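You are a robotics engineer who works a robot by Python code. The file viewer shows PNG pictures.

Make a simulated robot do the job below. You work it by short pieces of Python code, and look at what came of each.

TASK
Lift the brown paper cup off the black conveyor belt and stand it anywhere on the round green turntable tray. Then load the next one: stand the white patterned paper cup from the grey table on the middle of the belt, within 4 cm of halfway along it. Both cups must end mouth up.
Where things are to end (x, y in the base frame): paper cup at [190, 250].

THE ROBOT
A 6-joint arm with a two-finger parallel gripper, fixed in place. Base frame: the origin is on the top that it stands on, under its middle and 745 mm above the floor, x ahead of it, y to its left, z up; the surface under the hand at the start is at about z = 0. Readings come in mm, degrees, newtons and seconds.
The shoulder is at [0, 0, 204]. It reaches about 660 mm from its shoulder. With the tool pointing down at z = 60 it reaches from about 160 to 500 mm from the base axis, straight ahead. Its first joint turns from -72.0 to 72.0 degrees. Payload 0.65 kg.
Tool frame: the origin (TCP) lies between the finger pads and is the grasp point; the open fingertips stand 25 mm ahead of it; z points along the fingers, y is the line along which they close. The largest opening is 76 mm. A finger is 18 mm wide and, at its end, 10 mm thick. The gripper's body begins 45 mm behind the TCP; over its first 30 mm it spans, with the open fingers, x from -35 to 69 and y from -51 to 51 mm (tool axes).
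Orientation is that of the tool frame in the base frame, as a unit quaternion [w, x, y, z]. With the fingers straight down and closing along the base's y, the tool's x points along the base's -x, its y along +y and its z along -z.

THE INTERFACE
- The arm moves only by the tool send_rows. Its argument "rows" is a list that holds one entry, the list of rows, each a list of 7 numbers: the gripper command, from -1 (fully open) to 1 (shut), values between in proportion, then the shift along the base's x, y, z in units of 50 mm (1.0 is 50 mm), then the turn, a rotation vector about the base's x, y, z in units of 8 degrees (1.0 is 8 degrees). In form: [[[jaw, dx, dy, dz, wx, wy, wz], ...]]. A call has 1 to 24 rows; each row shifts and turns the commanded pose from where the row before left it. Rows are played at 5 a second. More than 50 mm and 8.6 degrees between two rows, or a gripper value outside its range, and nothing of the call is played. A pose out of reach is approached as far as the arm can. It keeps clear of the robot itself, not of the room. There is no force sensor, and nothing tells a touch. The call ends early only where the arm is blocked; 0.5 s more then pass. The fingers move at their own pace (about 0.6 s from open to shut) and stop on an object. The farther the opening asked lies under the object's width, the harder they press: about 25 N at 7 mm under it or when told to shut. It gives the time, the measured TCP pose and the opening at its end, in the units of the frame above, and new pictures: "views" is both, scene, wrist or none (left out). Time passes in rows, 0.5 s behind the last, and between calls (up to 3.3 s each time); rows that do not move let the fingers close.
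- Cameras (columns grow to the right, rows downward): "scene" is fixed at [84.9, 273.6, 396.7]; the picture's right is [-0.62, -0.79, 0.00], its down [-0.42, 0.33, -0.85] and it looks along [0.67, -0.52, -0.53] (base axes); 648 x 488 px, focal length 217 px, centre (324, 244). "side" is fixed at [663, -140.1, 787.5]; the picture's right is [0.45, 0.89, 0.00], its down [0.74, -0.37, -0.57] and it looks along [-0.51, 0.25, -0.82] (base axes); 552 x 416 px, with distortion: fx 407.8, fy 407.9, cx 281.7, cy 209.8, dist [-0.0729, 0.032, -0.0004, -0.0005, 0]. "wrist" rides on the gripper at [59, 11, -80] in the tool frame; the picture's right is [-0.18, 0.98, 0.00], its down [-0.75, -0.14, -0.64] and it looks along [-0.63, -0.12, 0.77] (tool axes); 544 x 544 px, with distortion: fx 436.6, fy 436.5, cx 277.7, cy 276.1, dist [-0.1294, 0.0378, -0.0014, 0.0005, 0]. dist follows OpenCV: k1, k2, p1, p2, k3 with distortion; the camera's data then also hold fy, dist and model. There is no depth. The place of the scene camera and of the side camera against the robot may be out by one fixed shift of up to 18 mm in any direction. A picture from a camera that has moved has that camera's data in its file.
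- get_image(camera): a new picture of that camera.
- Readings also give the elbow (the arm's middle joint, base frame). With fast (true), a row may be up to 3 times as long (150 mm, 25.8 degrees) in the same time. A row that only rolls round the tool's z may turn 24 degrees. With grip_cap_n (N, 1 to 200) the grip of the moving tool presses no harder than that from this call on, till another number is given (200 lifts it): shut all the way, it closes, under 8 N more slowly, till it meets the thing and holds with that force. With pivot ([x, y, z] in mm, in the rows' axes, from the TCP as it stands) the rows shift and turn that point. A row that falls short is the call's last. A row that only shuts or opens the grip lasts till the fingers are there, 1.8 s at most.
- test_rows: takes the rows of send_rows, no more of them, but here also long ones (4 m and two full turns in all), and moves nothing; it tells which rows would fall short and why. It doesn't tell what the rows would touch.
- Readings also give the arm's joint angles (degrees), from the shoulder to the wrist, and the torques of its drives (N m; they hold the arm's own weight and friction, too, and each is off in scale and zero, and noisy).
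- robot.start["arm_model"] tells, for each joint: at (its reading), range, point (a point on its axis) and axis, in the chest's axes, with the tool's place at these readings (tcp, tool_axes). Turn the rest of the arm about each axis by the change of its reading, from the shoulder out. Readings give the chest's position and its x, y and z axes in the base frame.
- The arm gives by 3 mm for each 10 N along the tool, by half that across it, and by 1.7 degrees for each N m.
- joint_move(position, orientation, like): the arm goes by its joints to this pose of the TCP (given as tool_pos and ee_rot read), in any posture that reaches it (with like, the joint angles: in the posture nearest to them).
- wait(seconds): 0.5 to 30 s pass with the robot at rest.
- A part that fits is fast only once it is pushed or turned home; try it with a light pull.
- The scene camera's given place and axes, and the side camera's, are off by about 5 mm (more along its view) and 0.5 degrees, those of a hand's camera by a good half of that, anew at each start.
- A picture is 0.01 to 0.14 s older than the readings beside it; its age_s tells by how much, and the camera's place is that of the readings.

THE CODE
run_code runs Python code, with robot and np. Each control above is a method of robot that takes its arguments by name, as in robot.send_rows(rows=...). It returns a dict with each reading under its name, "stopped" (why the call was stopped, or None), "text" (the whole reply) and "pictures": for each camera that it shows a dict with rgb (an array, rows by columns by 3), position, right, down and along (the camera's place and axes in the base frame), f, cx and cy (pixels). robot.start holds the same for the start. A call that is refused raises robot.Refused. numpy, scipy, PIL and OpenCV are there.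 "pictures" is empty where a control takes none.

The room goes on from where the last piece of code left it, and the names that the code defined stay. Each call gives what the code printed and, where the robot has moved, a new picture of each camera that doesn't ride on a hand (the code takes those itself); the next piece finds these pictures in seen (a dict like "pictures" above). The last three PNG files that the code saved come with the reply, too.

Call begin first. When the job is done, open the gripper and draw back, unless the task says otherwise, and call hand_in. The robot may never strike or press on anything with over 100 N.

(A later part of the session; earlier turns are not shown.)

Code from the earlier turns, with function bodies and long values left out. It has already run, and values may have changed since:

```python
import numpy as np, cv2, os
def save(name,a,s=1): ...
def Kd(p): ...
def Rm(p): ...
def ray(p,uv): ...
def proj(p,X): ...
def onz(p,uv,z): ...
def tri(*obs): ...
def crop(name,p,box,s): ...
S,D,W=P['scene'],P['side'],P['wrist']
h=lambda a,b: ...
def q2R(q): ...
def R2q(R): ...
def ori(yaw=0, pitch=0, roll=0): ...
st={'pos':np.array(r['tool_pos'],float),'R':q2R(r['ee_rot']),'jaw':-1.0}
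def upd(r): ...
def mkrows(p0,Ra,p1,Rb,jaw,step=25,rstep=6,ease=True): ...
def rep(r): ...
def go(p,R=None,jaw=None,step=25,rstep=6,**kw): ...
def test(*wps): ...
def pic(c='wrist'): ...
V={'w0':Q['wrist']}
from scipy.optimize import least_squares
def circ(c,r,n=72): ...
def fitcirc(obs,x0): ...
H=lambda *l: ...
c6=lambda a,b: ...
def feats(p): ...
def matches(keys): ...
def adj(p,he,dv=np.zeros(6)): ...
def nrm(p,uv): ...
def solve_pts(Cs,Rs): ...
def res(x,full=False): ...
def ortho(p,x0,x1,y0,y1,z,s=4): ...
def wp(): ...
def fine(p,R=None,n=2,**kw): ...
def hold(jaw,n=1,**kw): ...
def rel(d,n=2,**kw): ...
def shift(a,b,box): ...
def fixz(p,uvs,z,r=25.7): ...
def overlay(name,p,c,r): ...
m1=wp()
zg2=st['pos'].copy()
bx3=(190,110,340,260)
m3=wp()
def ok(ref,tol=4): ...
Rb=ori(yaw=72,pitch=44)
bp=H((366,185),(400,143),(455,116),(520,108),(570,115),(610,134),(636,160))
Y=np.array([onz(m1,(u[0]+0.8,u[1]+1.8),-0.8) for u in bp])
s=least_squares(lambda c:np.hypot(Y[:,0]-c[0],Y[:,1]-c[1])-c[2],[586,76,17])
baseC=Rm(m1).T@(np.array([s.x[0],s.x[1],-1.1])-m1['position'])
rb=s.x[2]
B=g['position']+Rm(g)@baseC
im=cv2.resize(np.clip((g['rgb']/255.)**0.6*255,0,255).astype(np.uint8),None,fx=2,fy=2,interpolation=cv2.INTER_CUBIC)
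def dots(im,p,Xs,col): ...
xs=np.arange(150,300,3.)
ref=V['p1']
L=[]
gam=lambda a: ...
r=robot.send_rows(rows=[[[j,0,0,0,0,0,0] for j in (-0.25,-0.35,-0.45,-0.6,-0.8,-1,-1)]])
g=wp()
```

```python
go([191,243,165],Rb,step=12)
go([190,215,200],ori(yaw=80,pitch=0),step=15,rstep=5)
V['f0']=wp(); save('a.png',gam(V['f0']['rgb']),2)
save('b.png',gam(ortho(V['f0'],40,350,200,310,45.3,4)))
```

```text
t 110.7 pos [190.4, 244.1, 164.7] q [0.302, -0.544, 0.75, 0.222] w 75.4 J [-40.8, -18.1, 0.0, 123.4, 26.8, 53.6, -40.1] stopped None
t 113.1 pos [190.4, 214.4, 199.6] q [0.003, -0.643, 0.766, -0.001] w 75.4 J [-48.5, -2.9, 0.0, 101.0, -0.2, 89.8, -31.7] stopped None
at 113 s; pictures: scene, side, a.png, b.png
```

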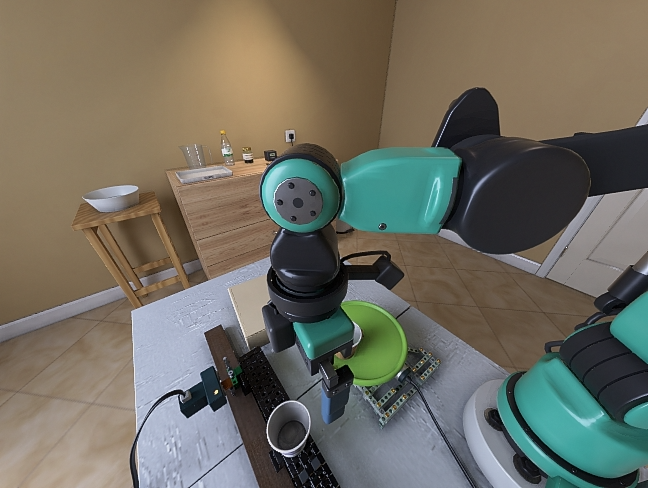

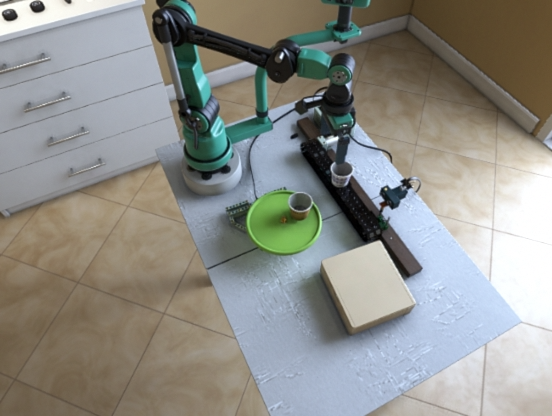

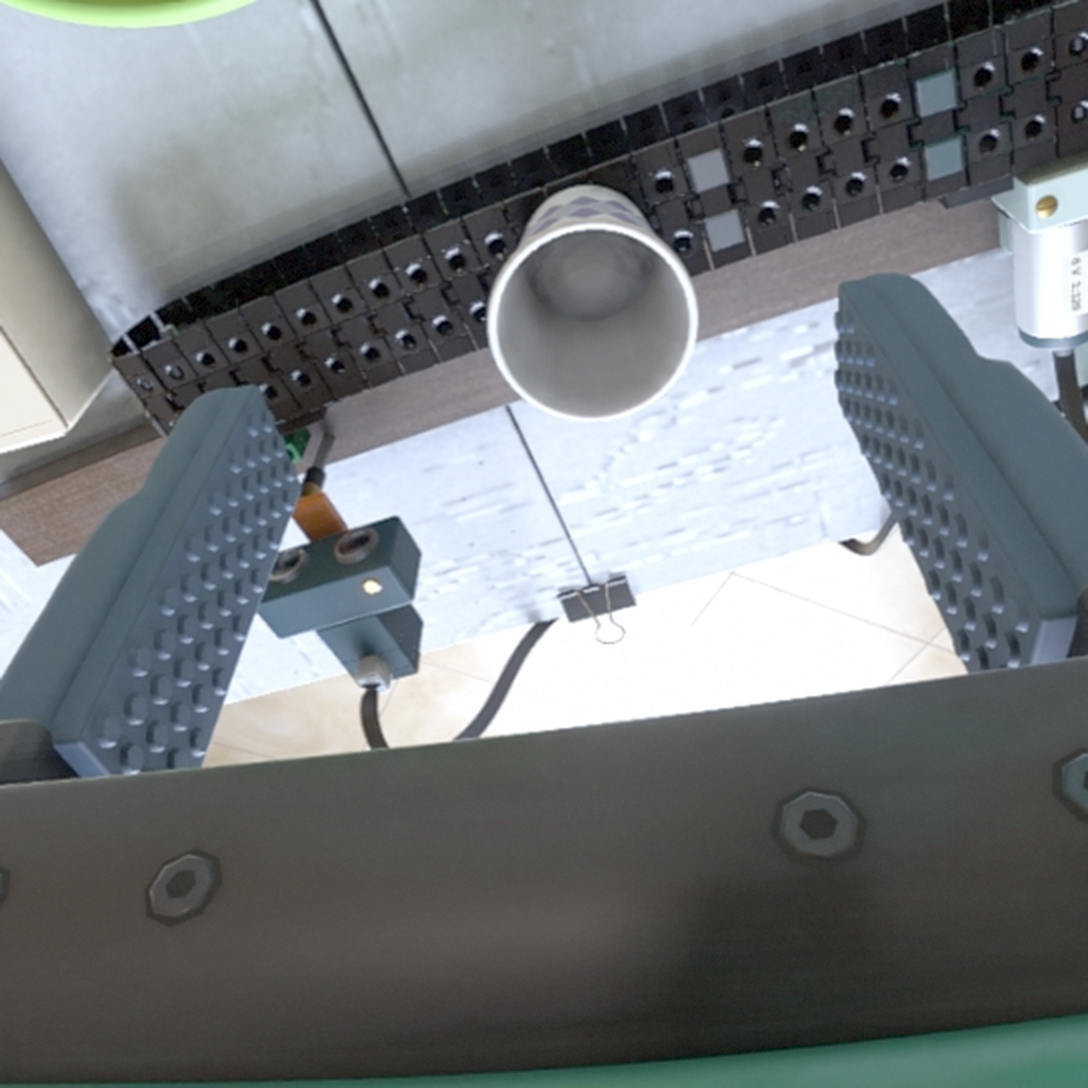

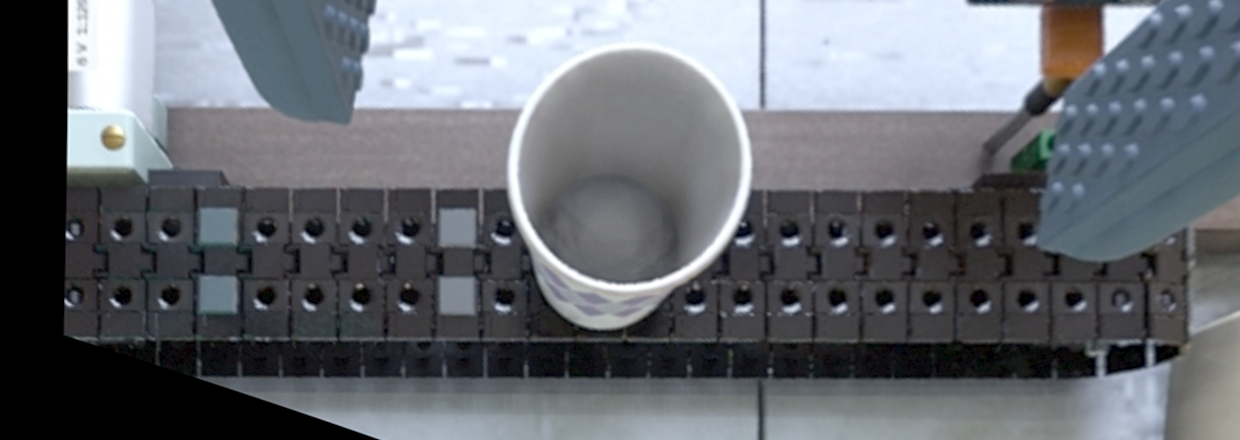

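```python
print('white rim',fixz(V['f0'],H((487,325),(698,312),(590,221),(598,420)),90.8,25.5))
go([235,125,230],ori(yaw=45))
go([240,100,320],ori())
a=pic('side'); r=robot.wait(seconds=4); upd(r); rep(r)
b=pic('side'); c=pic('scene')
print('white drift',shift(a,b,(325,158,358,192)),'brown drift',shift(a,b,(284,190,316,222)),'box vs start',shift(D,b,(385,265,425,320)),'sensor vs start',shift(D,b,(380,175,425,210)))
crop('a.png',c,(160,260,460,488),4)
crop('b.png',b,(220,80,440,300),5)
```

```text
white rim (array([191.5, 246.8]), array([-1. , -1. , -0.2, -0.4]))
t 114.9 pos [233.8, 124.6, 230.8] q [-0.001, -0.385, 0.923, 0.003] w 75.4 J [-27.7, -9.8, 0.0, 91.4, 0.4, 90.0, -17.6] stopped None
t 117.2 pos [243.0, 100.1, 318.9] q [-0.002, 0.002, 1.0, 0.0] w 75.4 J [-22.6, -5.7, 0.0, 66.0, 0.0, 90.2, 22.9] stopped None
t 121.2 pos [242.9, 100.1, 318.7] q [-0.002, 0.001, 1.0, 0.0] w 75.4 J [-22.7, -5.8, 0.0, 66.0, 0.0, 90.2, 22.8] stopped None
white drift [-0.    0.01] brown drift [-0.02  0.  ] box vs start [0.01 0.  ] sensor vs start [ 0.01 -0.  ]
at 121 s; pictures: scene, side, a.png, b.png
```

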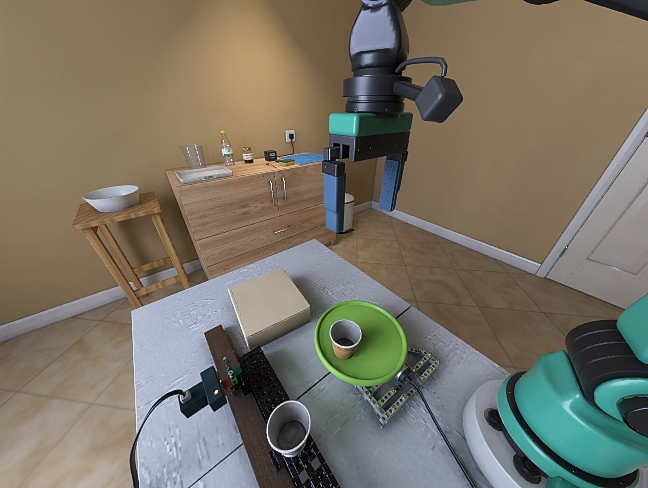

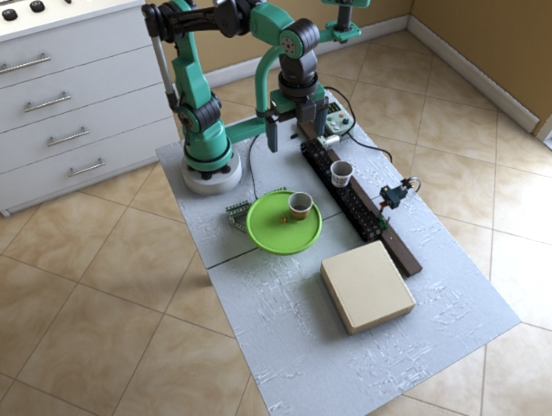

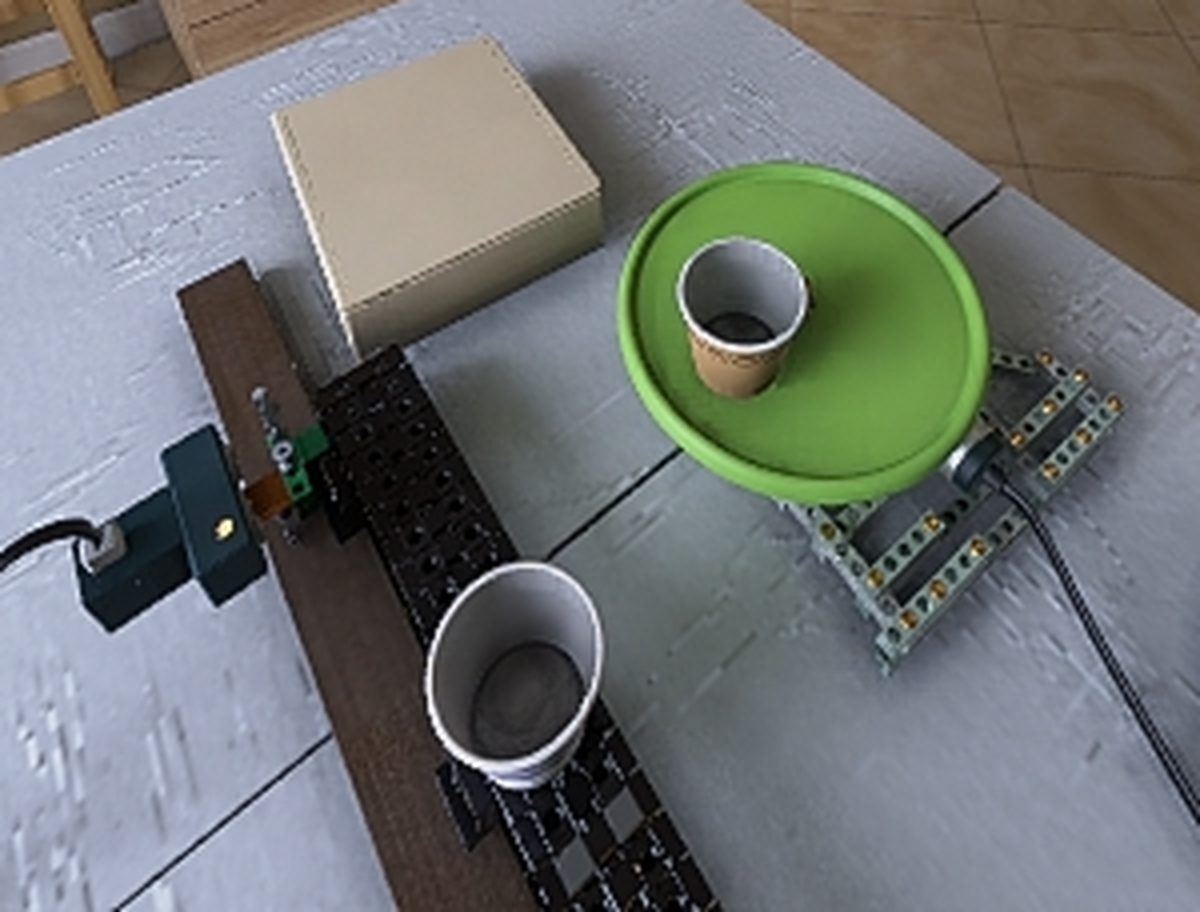

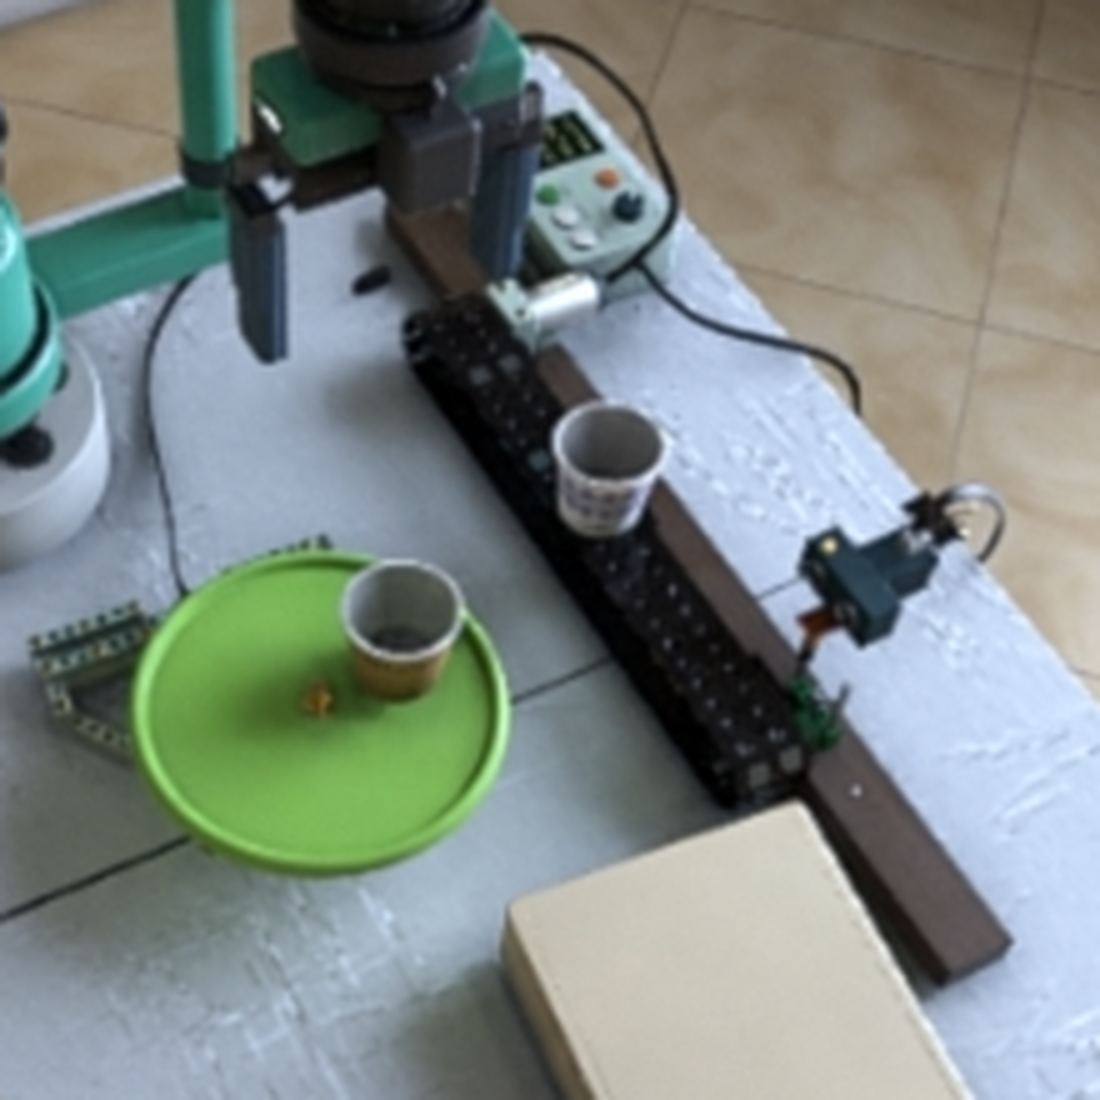

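Request:
hand_in()

```text
Handed in.
```

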